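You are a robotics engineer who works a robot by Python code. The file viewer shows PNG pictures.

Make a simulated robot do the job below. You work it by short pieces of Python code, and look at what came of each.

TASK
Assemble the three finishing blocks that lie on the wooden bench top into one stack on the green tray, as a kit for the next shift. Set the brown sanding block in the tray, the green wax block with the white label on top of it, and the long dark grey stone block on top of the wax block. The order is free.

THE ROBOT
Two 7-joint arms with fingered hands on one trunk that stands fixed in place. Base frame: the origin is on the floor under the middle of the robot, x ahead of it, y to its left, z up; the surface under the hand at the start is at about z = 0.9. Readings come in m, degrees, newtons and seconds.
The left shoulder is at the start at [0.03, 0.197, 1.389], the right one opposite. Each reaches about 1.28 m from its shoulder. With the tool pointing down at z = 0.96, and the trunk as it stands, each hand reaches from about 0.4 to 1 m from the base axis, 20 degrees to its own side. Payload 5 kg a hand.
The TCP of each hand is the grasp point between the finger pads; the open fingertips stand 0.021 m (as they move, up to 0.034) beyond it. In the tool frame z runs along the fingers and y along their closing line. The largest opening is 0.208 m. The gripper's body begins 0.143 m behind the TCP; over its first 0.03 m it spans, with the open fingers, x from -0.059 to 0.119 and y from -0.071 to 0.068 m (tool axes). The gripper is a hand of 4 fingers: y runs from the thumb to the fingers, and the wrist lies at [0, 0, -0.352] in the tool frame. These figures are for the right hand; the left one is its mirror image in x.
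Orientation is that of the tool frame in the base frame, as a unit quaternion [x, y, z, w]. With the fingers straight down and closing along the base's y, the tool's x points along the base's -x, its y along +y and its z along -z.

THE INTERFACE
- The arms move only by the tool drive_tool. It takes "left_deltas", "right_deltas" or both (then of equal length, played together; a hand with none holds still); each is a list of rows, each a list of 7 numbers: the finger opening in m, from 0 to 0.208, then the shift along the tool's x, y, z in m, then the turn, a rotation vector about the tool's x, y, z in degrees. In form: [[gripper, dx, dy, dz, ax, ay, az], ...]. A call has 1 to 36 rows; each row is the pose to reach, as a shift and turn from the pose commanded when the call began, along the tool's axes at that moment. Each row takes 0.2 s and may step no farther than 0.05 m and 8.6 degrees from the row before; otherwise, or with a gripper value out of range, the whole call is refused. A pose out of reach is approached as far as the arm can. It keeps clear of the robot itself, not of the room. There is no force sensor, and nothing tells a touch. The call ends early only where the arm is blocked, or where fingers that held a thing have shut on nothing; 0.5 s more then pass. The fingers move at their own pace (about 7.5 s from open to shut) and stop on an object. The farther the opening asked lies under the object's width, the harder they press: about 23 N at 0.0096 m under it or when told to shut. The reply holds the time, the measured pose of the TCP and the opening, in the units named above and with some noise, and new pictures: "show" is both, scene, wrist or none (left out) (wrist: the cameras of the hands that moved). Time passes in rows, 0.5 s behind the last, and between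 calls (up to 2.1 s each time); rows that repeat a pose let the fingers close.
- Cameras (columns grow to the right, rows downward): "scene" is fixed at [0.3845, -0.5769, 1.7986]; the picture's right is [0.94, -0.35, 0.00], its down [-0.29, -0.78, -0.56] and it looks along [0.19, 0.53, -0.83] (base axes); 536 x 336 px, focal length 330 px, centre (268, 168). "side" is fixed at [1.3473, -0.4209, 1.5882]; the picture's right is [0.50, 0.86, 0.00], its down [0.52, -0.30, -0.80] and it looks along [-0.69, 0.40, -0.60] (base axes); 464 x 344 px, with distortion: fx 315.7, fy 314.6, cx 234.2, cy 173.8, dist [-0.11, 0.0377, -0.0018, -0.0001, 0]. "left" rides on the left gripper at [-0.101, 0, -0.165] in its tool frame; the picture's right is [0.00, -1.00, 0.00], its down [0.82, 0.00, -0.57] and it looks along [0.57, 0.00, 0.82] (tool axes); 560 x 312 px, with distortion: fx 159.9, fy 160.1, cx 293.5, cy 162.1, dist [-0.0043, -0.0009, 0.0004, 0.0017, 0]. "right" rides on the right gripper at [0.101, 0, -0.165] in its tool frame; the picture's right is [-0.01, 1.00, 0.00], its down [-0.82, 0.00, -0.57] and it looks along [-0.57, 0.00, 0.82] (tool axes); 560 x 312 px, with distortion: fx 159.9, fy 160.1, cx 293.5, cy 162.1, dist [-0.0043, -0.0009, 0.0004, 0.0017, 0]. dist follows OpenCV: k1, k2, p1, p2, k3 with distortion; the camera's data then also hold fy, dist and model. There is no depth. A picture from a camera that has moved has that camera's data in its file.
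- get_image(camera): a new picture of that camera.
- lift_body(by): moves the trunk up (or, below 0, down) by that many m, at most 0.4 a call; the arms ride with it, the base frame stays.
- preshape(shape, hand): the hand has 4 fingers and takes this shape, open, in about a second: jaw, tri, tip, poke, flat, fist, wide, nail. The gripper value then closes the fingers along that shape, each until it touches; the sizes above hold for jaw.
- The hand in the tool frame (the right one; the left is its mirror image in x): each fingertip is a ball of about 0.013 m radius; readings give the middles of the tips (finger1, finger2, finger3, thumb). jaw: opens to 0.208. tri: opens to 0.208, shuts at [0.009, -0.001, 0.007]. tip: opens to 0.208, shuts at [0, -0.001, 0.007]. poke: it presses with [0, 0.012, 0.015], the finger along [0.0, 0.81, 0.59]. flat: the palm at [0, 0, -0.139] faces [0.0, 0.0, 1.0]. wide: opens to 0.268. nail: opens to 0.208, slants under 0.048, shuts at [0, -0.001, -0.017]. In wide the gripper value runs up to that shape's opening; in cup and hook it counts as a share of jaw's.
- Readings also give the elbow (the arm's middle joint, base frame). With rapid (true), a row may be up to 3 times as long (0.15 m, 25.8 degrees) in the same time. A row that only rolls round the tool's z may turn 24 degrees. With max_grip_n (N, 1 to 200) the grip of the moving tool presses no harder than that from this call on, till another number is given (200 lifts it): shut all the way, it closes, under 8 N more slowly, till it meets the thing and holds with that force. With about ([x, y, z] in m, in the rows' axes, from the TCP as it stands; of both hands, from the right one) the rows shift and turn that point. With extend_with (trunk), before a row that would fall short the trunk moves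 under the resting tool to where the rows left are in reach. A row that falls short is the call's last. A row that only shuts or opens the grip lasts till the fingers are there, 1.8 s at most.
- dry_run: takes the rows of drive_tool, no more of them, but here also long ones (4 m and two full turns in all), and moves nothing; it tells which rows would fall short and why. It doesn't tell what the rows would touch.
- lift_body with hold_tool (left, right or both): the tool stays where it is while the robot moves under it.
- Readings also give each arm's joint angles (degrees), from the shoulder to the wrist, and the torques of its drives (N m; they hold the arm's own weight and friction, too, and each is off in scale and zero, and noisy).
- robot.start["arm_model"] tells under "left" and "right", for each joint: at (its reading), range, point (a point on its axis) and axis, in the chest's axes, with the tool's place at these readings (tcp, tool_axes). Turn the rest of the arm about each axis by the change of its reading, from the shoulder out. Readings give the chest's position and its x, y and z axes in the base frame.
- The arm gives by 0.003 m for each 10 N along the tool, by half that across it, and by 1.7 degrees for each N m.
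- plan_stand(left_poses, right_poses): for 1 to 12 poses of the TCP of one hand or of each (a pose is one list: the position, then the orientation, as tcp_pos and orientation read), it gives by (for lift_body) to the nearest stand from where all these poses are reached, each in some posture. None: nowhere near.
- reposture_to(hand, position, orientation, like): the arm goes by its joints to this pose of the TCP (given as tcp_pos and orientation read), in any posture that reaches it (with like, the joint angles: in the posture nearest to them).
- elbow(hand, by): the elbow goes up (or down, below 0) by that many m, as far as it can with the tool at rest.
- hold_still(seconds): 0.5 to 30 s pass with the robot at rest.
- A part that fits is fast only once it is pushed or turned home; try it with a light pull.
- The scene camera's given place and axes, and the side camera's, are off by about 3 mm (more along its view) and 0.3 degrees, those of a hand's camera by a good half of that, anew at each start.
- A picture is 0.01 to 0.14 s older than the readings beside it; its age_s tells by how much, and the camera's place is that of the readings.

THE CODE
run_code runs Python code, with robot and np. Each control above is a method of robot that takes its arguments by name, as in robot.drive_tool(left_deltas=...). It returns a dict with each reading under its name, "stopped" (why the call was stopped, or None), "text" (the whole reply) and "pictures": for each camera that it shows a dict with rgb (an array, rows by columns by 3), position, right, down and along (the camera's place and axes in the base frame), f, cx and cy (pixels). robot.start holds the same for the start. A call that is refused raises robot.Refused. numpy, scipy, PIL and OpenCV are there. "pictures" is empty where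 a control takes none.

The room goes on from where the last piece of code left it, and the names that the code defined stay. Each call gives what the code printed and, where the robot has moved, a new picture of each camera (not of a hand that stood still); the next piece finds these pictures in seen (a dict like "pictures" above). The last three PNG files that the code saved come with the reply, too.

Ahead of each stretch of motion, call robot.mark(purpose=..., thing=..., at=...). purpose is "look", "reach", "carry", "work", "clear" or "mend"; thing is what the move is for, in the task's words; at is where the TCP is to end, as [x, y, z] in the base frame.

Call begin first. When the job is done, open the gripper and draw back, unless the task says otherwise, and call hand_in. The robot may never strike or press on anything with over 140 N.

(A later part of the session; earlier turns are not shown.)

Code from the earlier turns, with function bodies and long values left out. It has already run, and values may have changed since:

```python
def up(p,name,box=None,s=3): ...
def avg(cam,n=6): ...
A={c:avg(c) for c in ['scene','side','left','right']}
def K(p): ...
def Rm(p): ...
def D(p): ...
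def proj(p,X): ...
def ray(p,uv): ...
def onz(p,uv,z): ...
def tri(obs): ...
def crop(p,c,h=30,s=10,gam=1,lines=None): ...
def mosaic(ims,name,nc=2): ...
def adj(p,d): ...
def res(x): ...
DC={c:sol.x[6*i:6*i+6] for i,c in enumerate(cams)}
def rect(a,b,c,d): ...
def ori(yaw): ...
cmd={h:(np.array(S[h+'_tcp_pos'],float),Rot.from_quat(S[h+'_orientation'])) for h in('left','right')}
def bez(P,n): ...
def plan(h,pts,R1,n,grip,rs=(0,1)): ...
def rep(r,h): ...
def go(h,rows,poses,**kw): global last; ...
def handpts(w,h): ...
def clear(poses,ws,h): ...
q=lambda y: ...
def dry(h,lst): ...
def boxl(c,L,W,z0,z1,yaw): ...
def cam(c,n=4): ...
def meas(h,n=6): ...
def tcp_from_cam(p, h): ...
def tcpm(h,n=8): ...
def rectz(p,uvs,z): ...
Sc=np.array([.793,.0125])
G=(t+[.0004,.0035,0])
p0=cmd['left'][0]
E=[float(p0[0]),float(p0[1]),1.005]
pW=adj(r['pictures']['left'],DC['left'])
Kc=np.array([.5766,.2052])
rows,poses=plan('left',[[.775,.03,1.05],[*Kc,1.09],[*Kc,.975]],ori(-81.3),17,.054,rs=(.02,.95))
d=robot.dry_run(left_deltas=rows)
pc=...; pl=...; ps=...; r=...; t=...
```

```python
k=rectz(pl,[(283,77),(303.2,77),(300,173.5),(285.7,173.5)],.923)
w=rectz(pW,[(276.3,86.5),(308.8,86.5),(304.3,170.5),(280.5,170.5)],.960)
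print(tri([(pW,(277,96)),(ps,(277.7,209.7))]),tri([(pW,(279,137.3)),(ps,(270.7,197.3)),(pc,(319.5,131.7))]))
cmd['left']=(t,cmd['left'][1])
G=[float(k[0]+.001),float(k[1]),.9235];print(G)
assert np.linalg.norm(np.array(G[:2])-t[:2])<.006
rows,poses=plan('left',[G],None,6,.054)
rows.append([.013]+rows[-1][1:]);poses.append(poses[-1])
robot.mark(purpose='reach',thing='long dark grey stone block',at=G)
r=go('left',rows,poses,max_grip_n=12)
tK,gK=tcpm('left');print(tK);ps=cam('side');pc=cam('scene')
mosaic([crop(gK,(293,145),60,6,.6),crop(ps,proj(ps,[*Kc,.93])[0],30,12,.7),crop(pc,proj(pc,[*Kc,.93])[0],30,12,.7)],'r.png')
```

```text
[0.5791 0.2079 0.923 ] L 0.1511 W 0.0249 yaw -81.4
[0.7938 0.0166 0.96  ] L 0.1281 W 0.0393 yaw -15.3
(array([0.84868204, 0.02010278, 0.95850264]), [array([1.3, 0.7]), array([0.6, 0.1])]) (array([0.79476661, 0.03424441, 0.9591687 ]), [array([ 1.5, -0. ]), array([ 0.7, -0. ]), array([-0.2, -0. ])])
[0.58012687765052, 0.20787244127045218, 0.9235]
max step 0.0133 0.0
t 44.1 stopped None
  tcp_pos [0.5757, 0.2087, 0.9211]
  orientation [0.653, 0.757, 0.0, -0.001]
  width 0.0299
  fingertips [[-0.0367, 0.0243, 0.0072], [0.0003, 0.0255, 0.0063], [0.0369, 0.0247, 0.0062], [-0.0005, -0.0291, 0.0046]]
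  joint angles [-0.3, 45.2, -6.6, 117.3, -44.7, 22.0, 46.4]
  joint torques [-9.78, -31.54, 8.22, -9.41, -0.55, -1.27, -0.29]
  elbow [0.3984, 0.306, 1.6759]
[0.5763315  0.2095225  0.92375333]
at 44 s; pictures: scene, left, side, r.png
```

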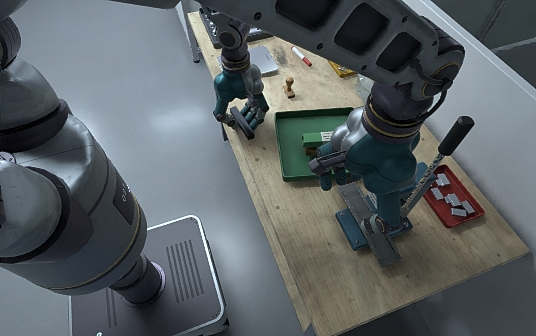

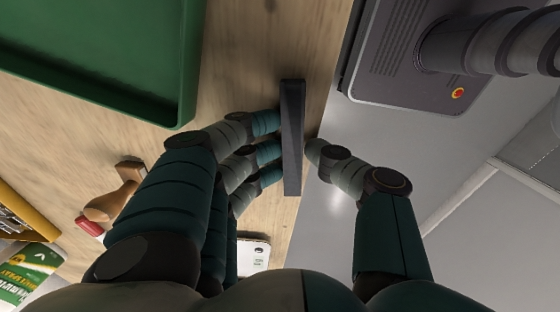

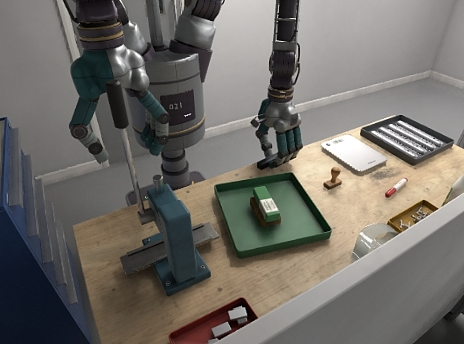

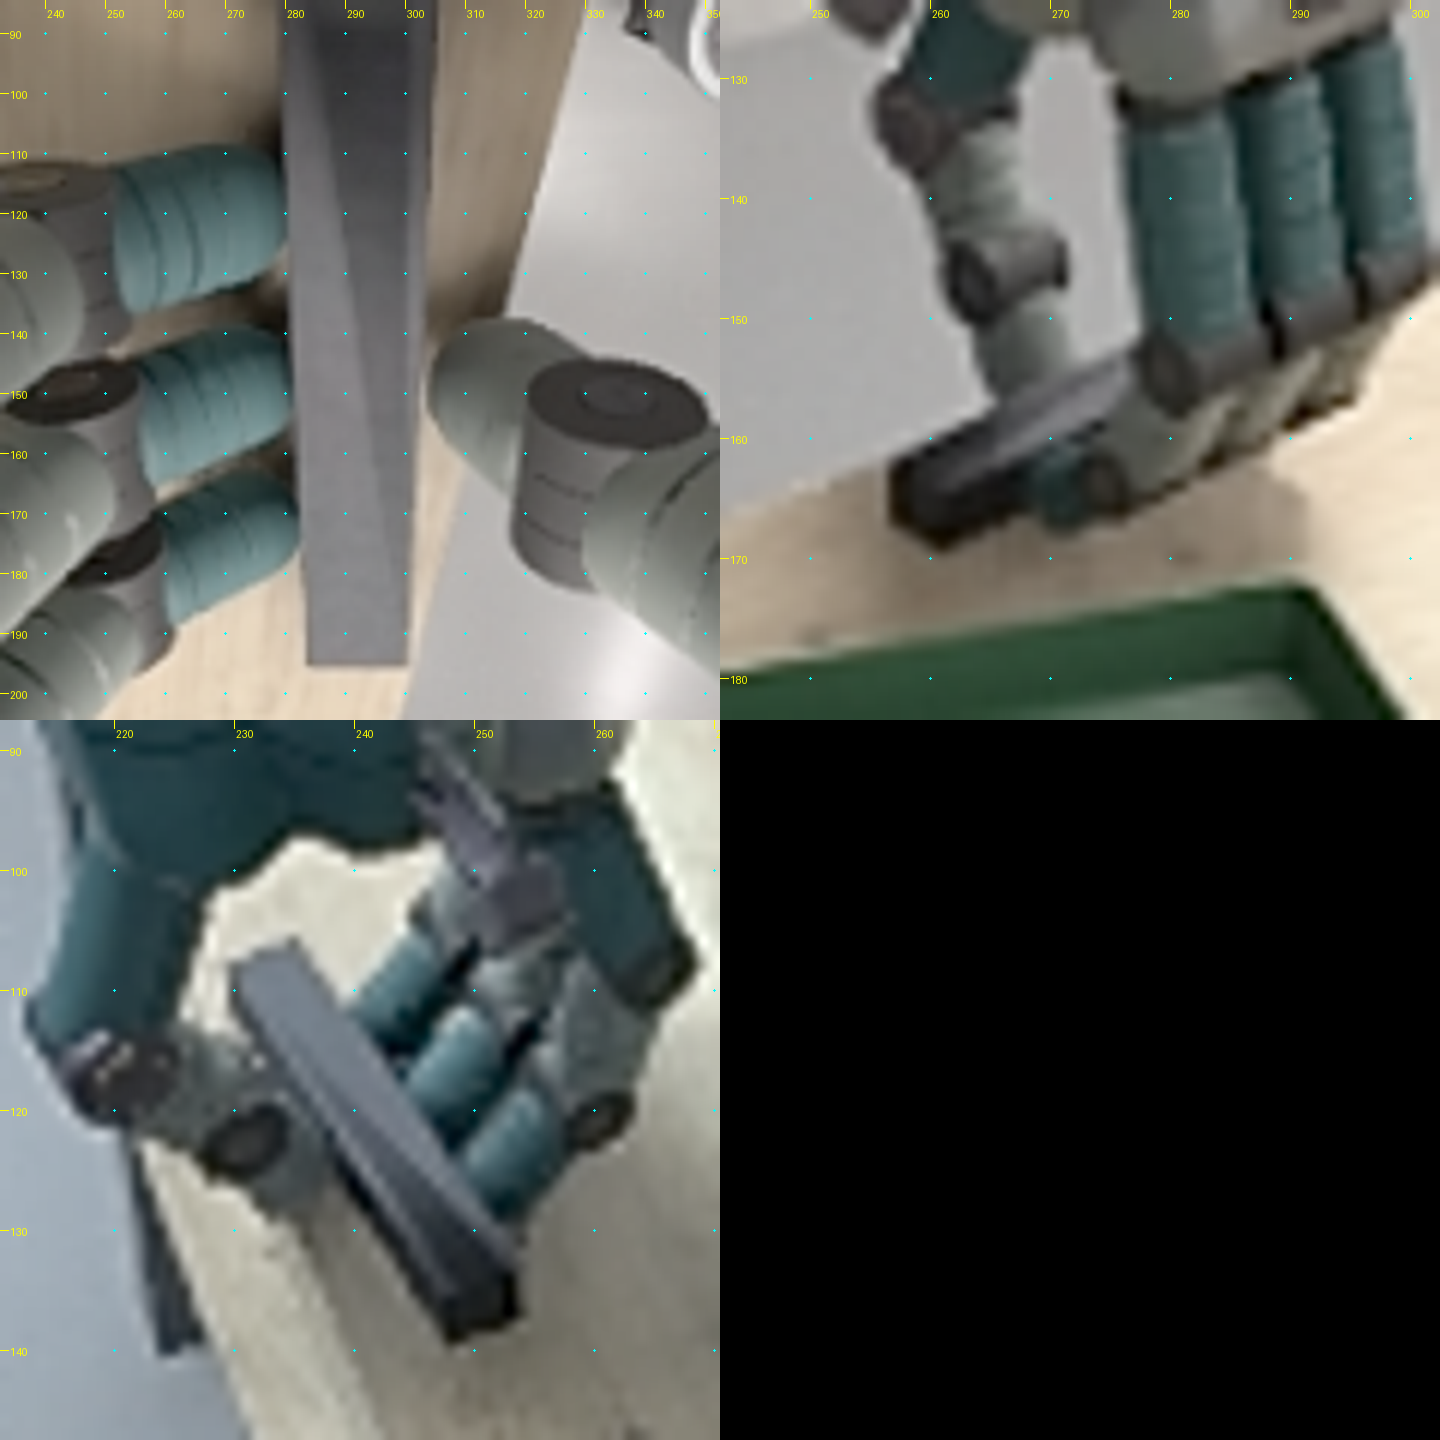

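```python
G=(cmd['left'][0]+[-.001,0,.0025]).tolist()
rows,poses=plan('left',[G],None,2,.013)
robot.mark(purpose='reach',thing='long dark grey stone block',at=G)
r=go('left',rows,poses,max_grip_n=14)
tK,gK=tcpm('left');print(tK);ps=cam('side');pc=cam('scene')
mosaic([crop(gK,(293,138),65,6,.6),crop(ps,proj(ps,[*Kc,.93])[0],30,12,.7),crop(pc,proj(pc,[*Kc,.93])[0],30,12,.7)],'r.png')
```

```text
max step 0.0013 0.0
t 44.8 stopped None
  tcp_pos [0.5733, 0.2087, 0.9231]
  orientation [0.654, 0.757, -0.001, -0.001]
  width 0.0299
  fingertips [[-0.0367, 0.0243, 0.0072], [0.0003, 0.0255, 0.0063], [0.0369, 0.0247, 0.0062], [0.0, -0.0273, 0.0045]]
  joint angles [-0.6, 45.1, -6.8, 117.6, -44.8, 21.8, 46.6]
  joint torques [-11.03, -33.38, 9.0, -9.46, -0.57, -1.63, -0.24]
  elbow [0.3958, 0.3052, 1.6766]
[0.57436734 0.20769535 0.92282145]
at 45 s; pictures: scene, side, r.png
```

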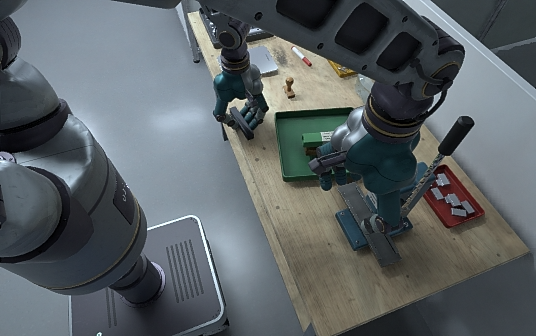

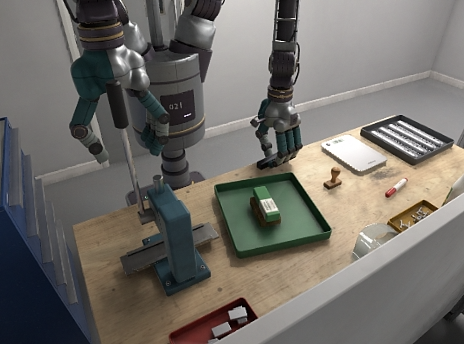

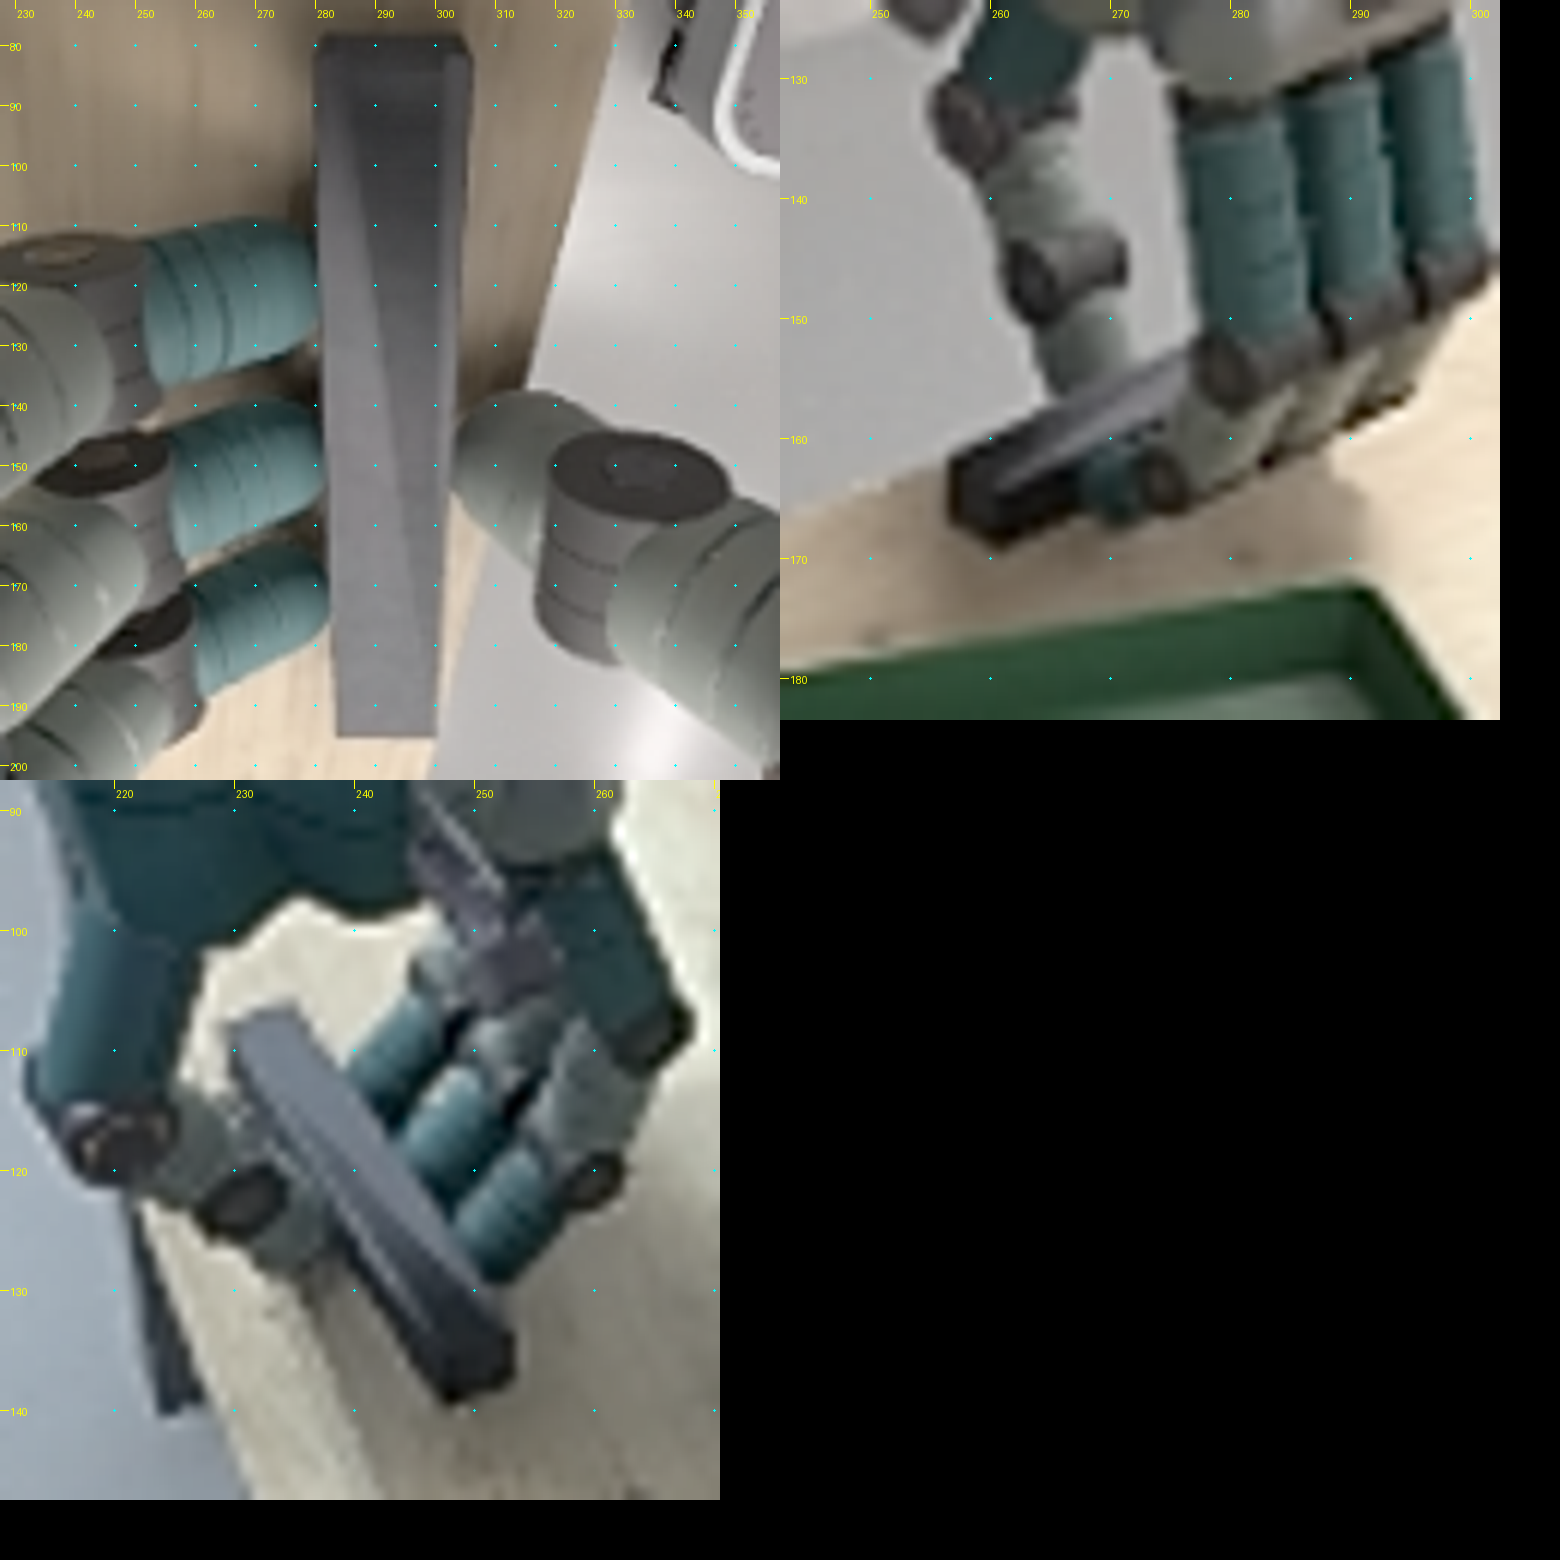

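```python
G=(cmd['left'][0]+[0,0,.003]).tolist()
rows,poses=plan('left',[G],None,2,.013)
robot.mark(purpose='mend',thing='long dark grey stone block',at=G)
r=go('left',rows,poses)
tK,gK=tcpm('left');print(tK);ps=cam('side');pc=cam('scene')
mosaic([crop(gK,(293,138),65,6,.6),crop(ps,proj(ps,[*Kc,.93])[0],30,12,.7),crop(pc,proj(pc,[*Kc,.93])[0],30,12,.7)],'r.png')
```

```text
max step 0.0015 0.0
t 45.7 stopped None
  tcp_pos [0.5765, 0.2085, 0.9265]
  orientation [0.653, 0.758, 0.0, -0.001]
  width 0.0263
  fingertips [[-0.0367, 0.0238, 0.0077], [-0.0006, 0.0236, 0.0078], [0.0364, 0.0242, 0.0089], [-0.0001, -0.0249, 0.0038]]
  joint angles [-0.4, 44.8, -6.5, 117.5, -44.5, 22.2, 46.4]
  joint torques [-11.08, -31.89, 8.75, -7.39, -0.24, -0.32, -0.21]
  elbow [0.3964, 0.3018, 1.6773]
[0.57630111 0.20850274 0.9260533 ]
at 46 s; pictures: scene, left, side, r.png
```

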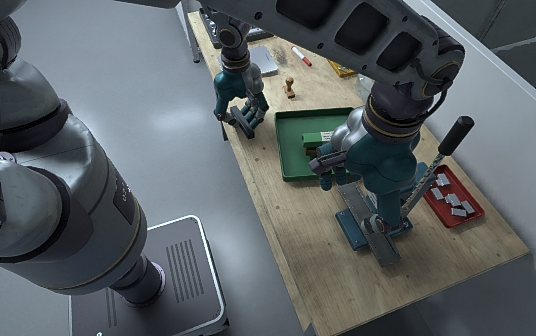

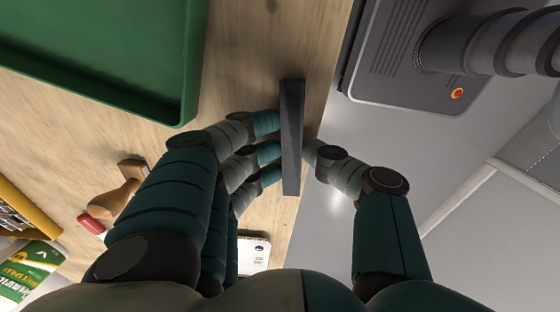

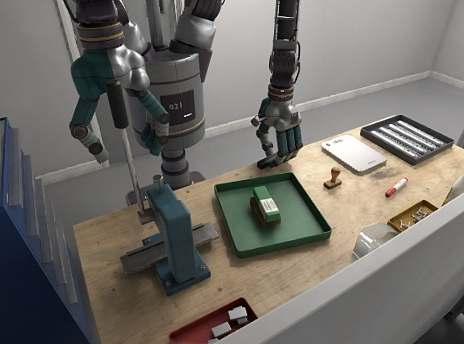

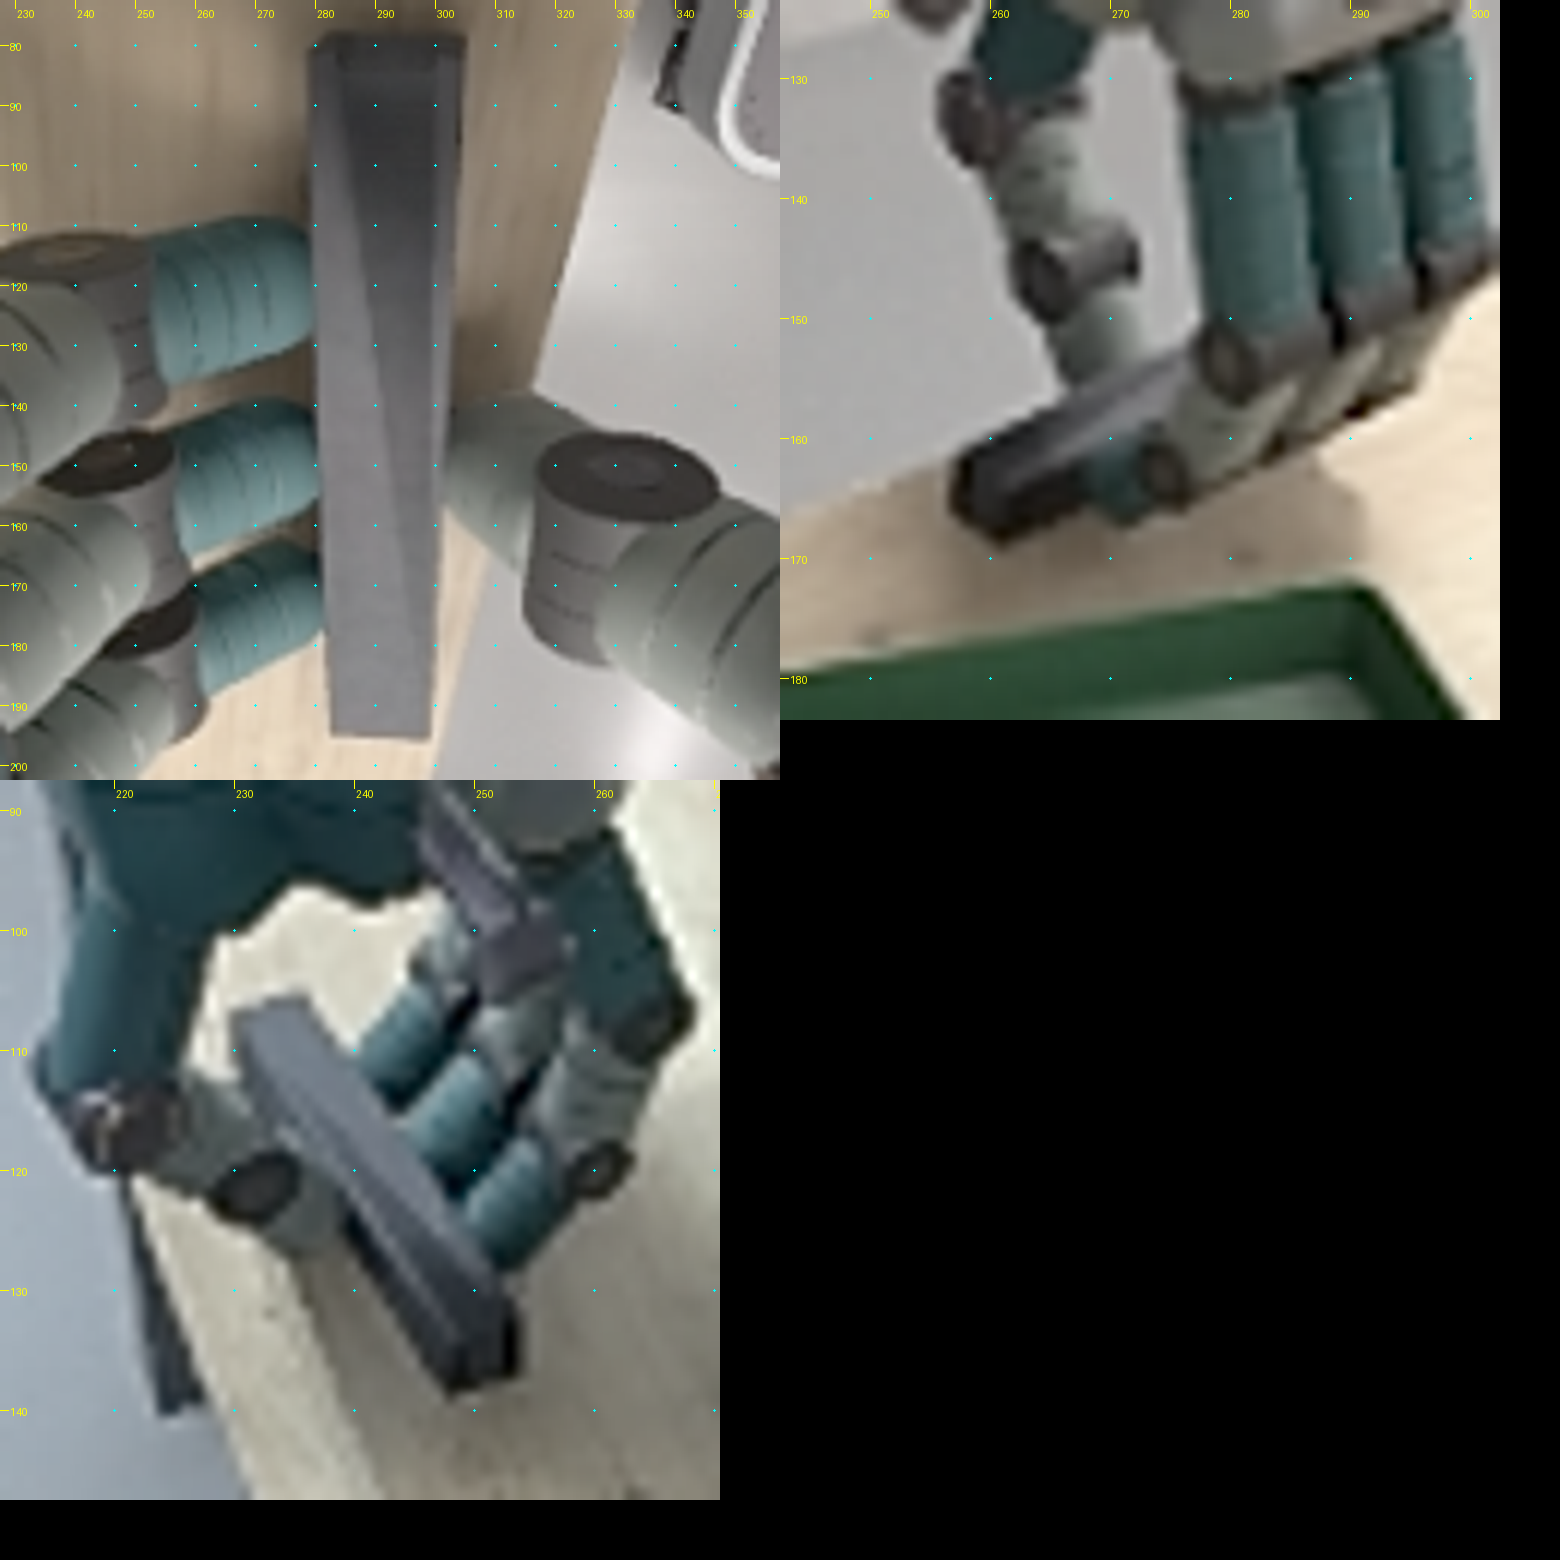

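```python
cmd['left']=(tK,cmd['left'][1])
W2=np.array([.7938,.0158])
rows,poses=plan('left',[[tK[0],tK[1],1.08],[.69,.11,1.06],[*W2,1.08],[*W2,1.003]],ori(-15.1),19,.013,rs=(.08,.92))
print(np.round([p for p,_ in poses],3))
d=robot.dry_run(left_deltas=rows);print(d['text'])
if d['text'].startswith('every row'):
    robot.mark(purpose='carry',thing='long dark grey stone block',at=[*W2.tolist(),.982])
    r=go('left',rows,poses)
    t,pl=tcpm('left');print(t);ps=cam('side');pc=cam('scene')
    mosaic([crop(pl,(293,138),65,6,.6),crop(ps,proj(ps,[*Sc,.97])[0],39,10,.7),crop(pc,proj(pc,[*Sc,.97])[0],39,10,.7)],'r.png')
```

```text
max step 0.0324 6.51
[[0.576 0.208 0.929]
 [0.577 0.208 0.937]
 [0.577 0.208 0.95 ]
 [0.58  0.205 0.967]
 [0.586 0.2   0.988]
 [0.596 0.191 1.009]
 [0.612 0.177 1.028]
 [0.633 0.159 1.042]
 [0.656 0.139 1.052]
 [0.68  0.118 1.057]
 [0.704 0.097 1.059]
 [0.726 0.076 1.059]
 [0.748 0.057 1.055]
 [0.766 0.041 1.049]
 [0.78  0.028 1.038]
 [0.789 0.02  1.026]
 [0.793 0.017 1.014]
 [0.794 0.016 1.006]
 [0.794 0.016 1.003]]
every row is in reach
left fingertips at the last pose, as now bent (base frame): [[0.836, 0.029, 0.996], [0.8, 0.039, 0.996], [0.765, 0.049, 0.996], [0.788, -0.008, 1.0]]
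t 50.4 stopped None
  tcp_pos [0.7939, 0.0142, 1.0038]
  orientation [0.131, 0.991, 0.0, -0.002]
  width 0.0232
  fingertips [[-0.0364, 0.0228, 0.0079], [-0.0006, 0.0236, 0.0078], [0.0364, 0.0242, 0.0089], [-0.0004, -0.026, 0.0046]]
  joint angles [-17.1, 60.5, -8.7, 75.6, -15.9, 49.4, 98.3]
  joint torques [-13.69, -42.78, 6.46, -13.69, -0.32, -0.2, -0.3]
  elbow [0.45, 0.1489, 1.6172]
[0.79481539 0.01533015 1.00420199]
at 50 s; pictures: scene, left, side, r.png
```

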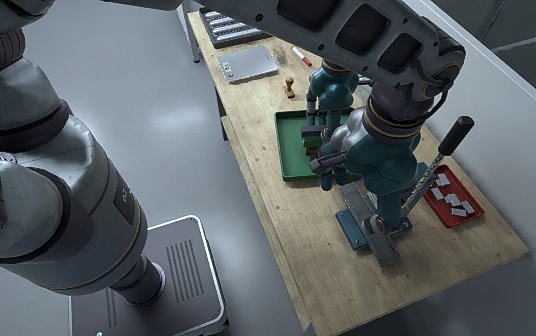

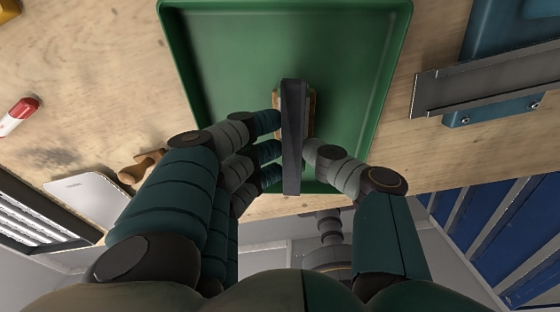

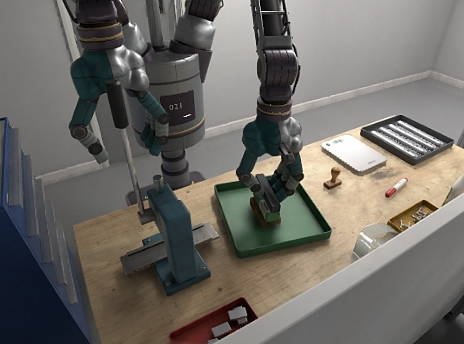

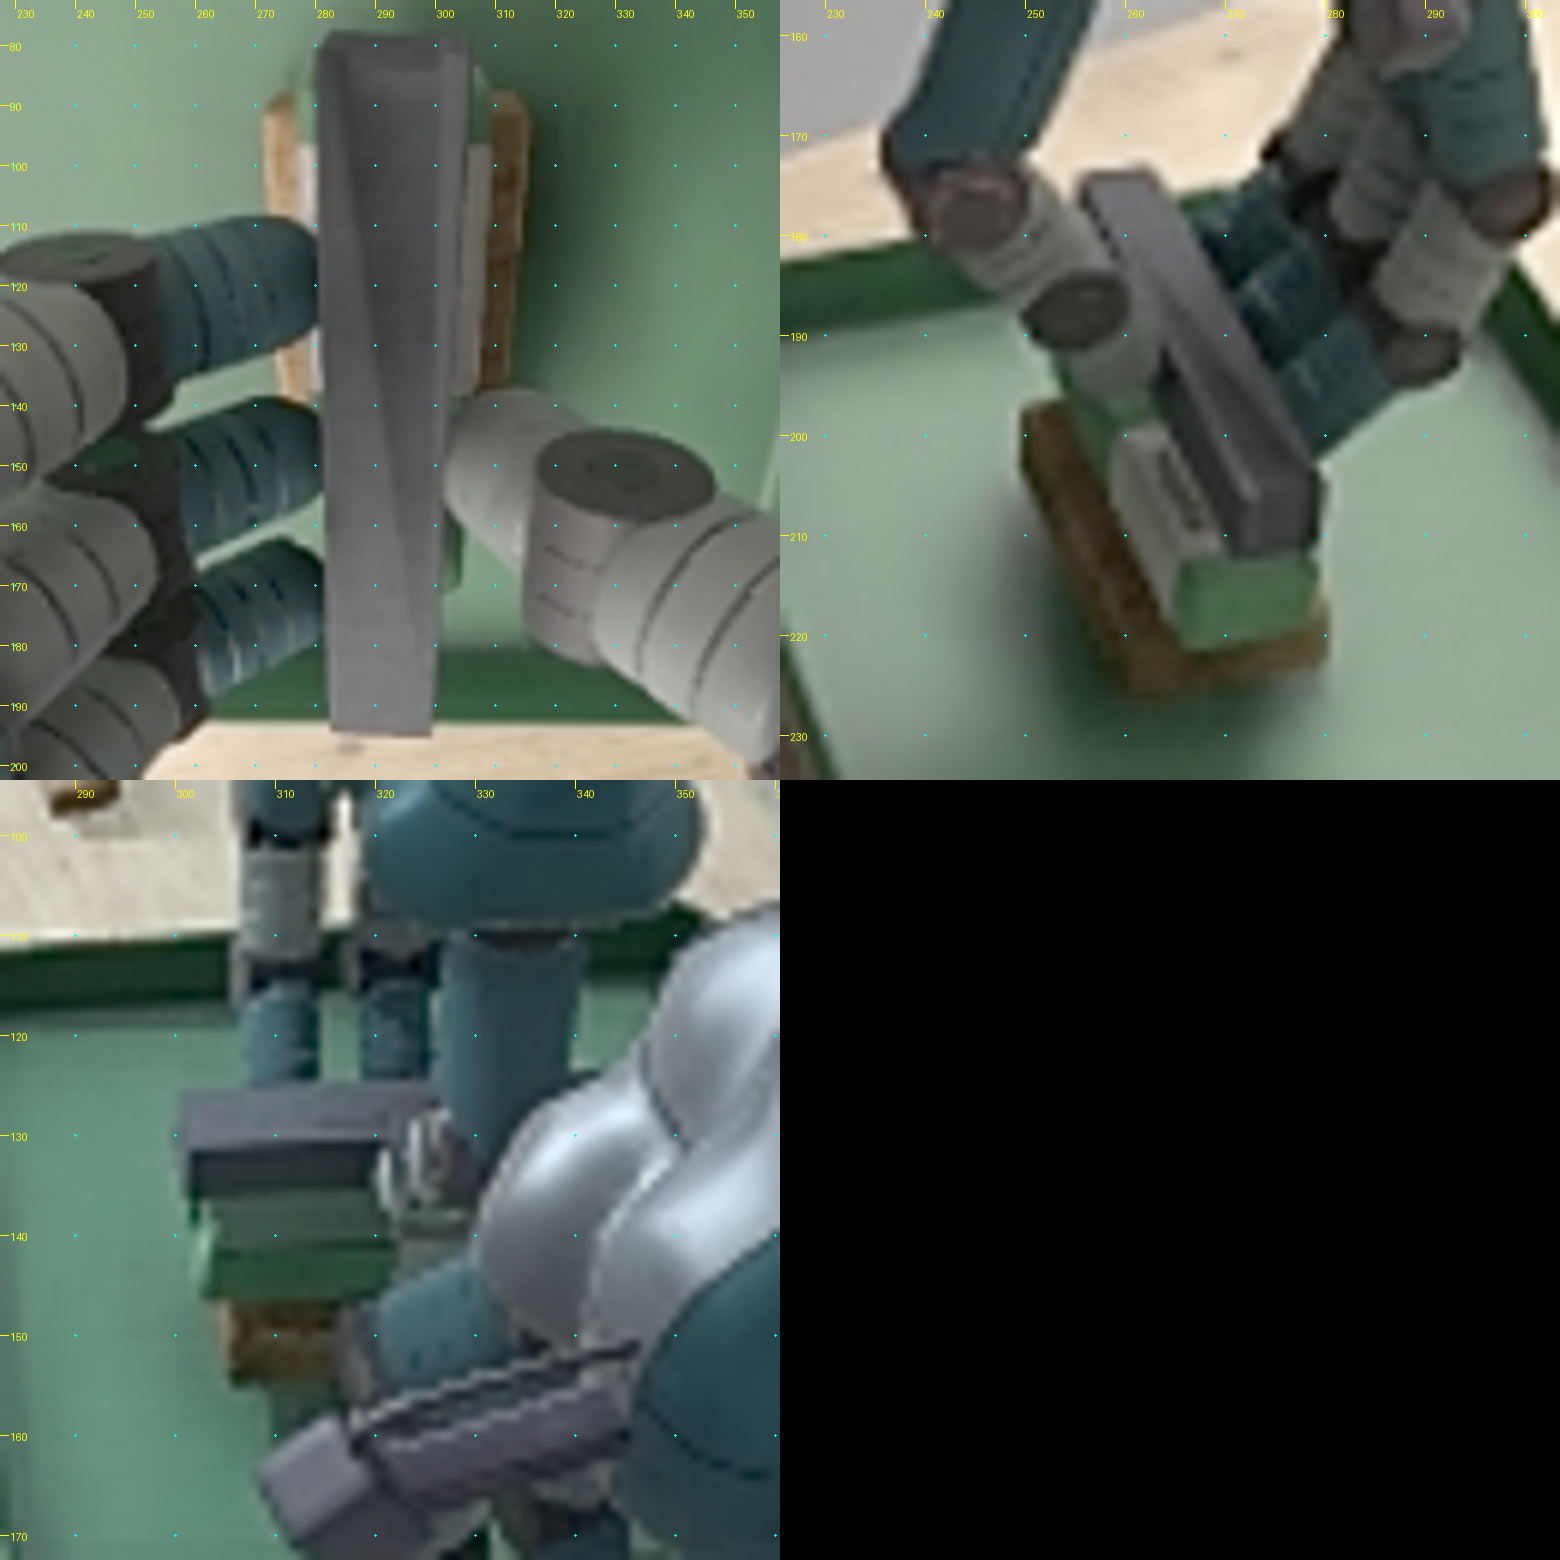

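```python
cmd['left']=(t,cmd['left'][1])
G=t+[-.0007,-.0008,0];G[2]=.9812
rows,poses=plan('left',[G],ori(-14.4),5,.013,rs=(0,.6))
robot.mark(purpose='carry',thing='long dark grey stone block',at=G.tolist())
r=go('left',rows,poses)
t,pl=tcpm('left');print(t);ps=cam('side');pc=cam('scene')
mosaic([crop(pl,(293,138),65,6,.6),crop(ps,proj(ps,[*Sc,.97])[0],39,10,.7),crop(pc,proj(pc,[*Sc,.97])[0],39,10,.7)],'r.png')
```

```text
max step 0.0071 0.3
t 51.6 stopped None
  tcp_pos [0.7937, 0.0144, 0.985]
  orientation [0.127, 0.992, 0.001, 0.001]
  width 0.0235
  fingertips [[-0.0364, 0.0228, 0.0079], [-0.0001, 0.0233, 0.0079], [0.0364, 0.0242, 0.0089], [-0.0004, -0.026, 0.0046]]
  joint angles [-16.9, 62.0, -9.1, 75.4, -15.7, 48.0, 98.7]
  joint torques [-13.11, -37.64, 6.27, -12.06, -0.13, -0.32, -0.18]
  elbow [0.4546, 0.1459, 1.606]
[0.79442682 0.0152294  0.98542596]
at 52 s; pictures: scene, left, side, r.png
```

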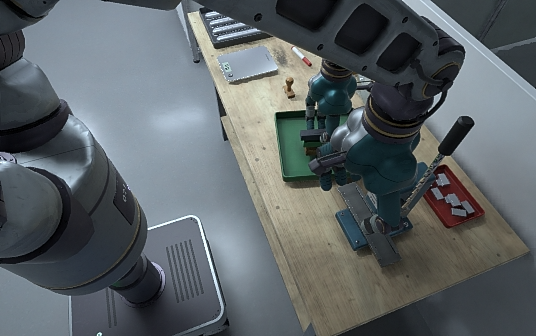

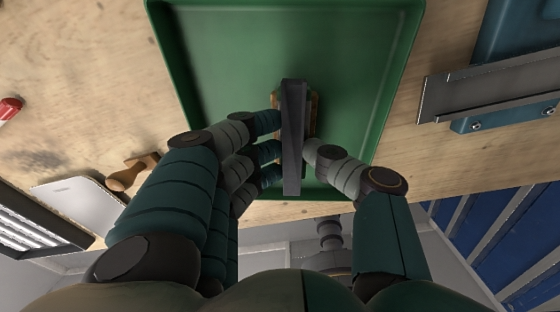

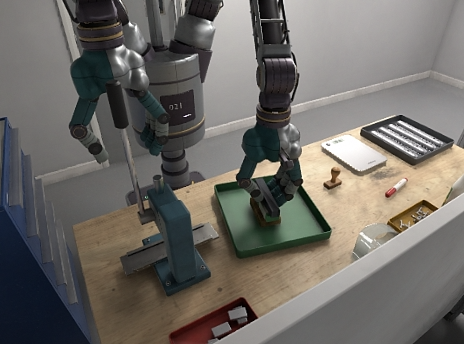

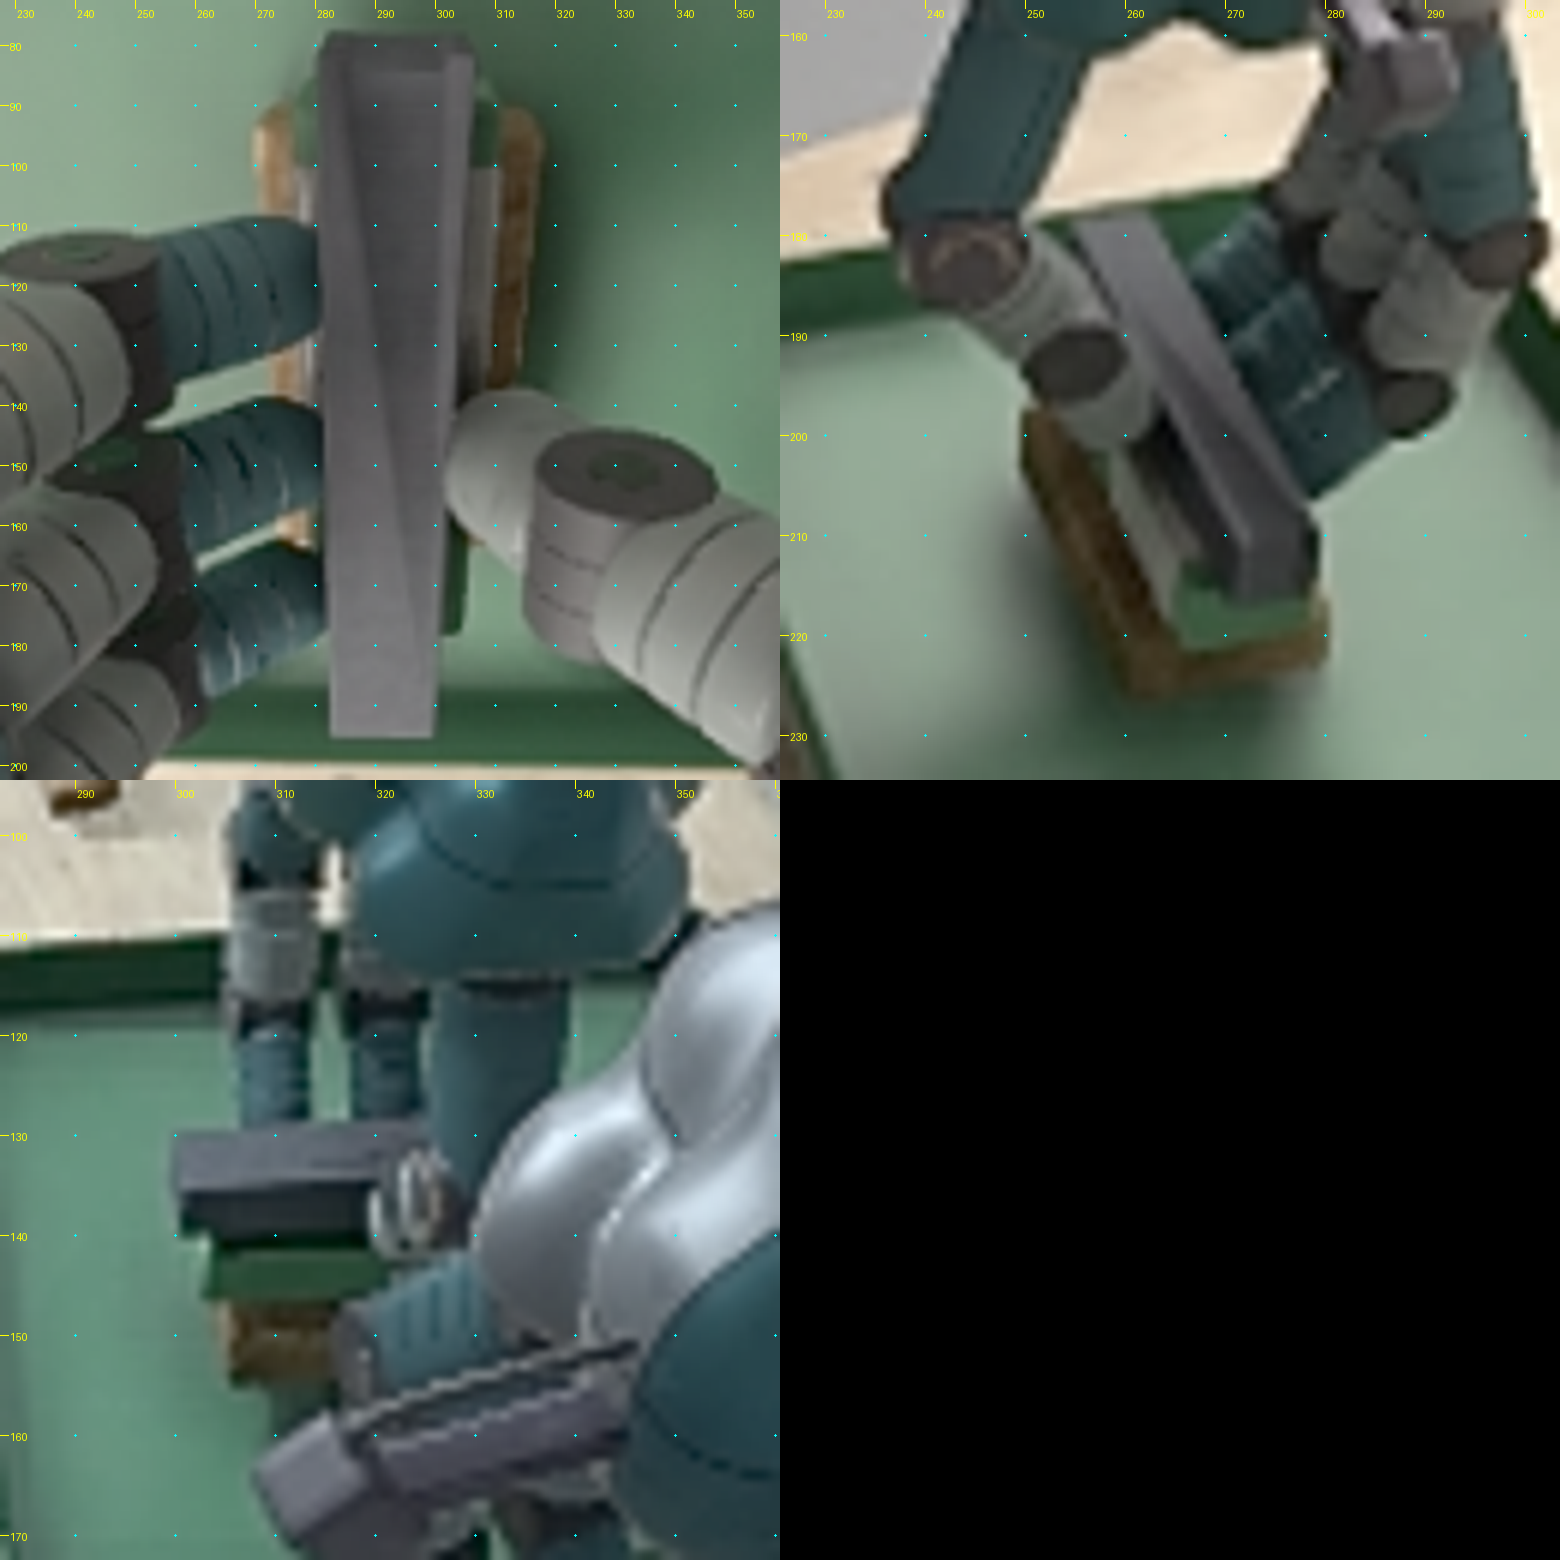

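```python
p0=cmd['left'][0];E=[.745,.19,1.18]
rows,poses=plan('left',[[p0[0],p0[1],1.10],[p0[0],p0[1]+.02,1.16],E],None,13,.075)
for rw in rows: rw[3]=min(rw[3],-.005)
rows=[[.027,0,0,-.003,0,0,0],[.05,0,0,-.003,0,0,0]]+rows
robot.mark(purpose='clear',thing='long dark grey stone block',at=E)
r=go('left',rows,poses)
ps=cam('side');pc=cam('scene');pl=cam('left');pr=cam('right')
mosaic([crop(p,proj(p,[*Sc,.95])[0],h,s,.7) for p,h,s in ((ps,35,10),(pc,35,10),(pl,58,6),(pr,35,10))],'r.png')
im=np.vstack([A['side']['rgb'],ps['rgb']]);up(im,'cmp.png',s=2)
```

```text
max step 0.0373 0.0
t 56.1 stopped None
  tcp_pos [0.7439, 0.1908, 1.1782]
  orientation [0.126, 0.992, 0.0, -0.001]
  width 0.0753
  fingertips [[-0.0367, 0.0496, 0.0082], [-0.0001, 0.05, 0.0078], [0.0373, 0.0507, 0.0079], [0.0002, -0.0538, 0.006]]
  joint angles [-11.2, 37.5, -9.9, 87.8, -16.7, 57.2, 88.0]
  joint torques [-12.09, -34.05, 7.99, -14.5, -0.34, -0.06, -0.21]
  elbow [0.3503, 0.2648, 1.7386]
at 56 s; pictures: scene, left, side, r.png, cmp.png
```

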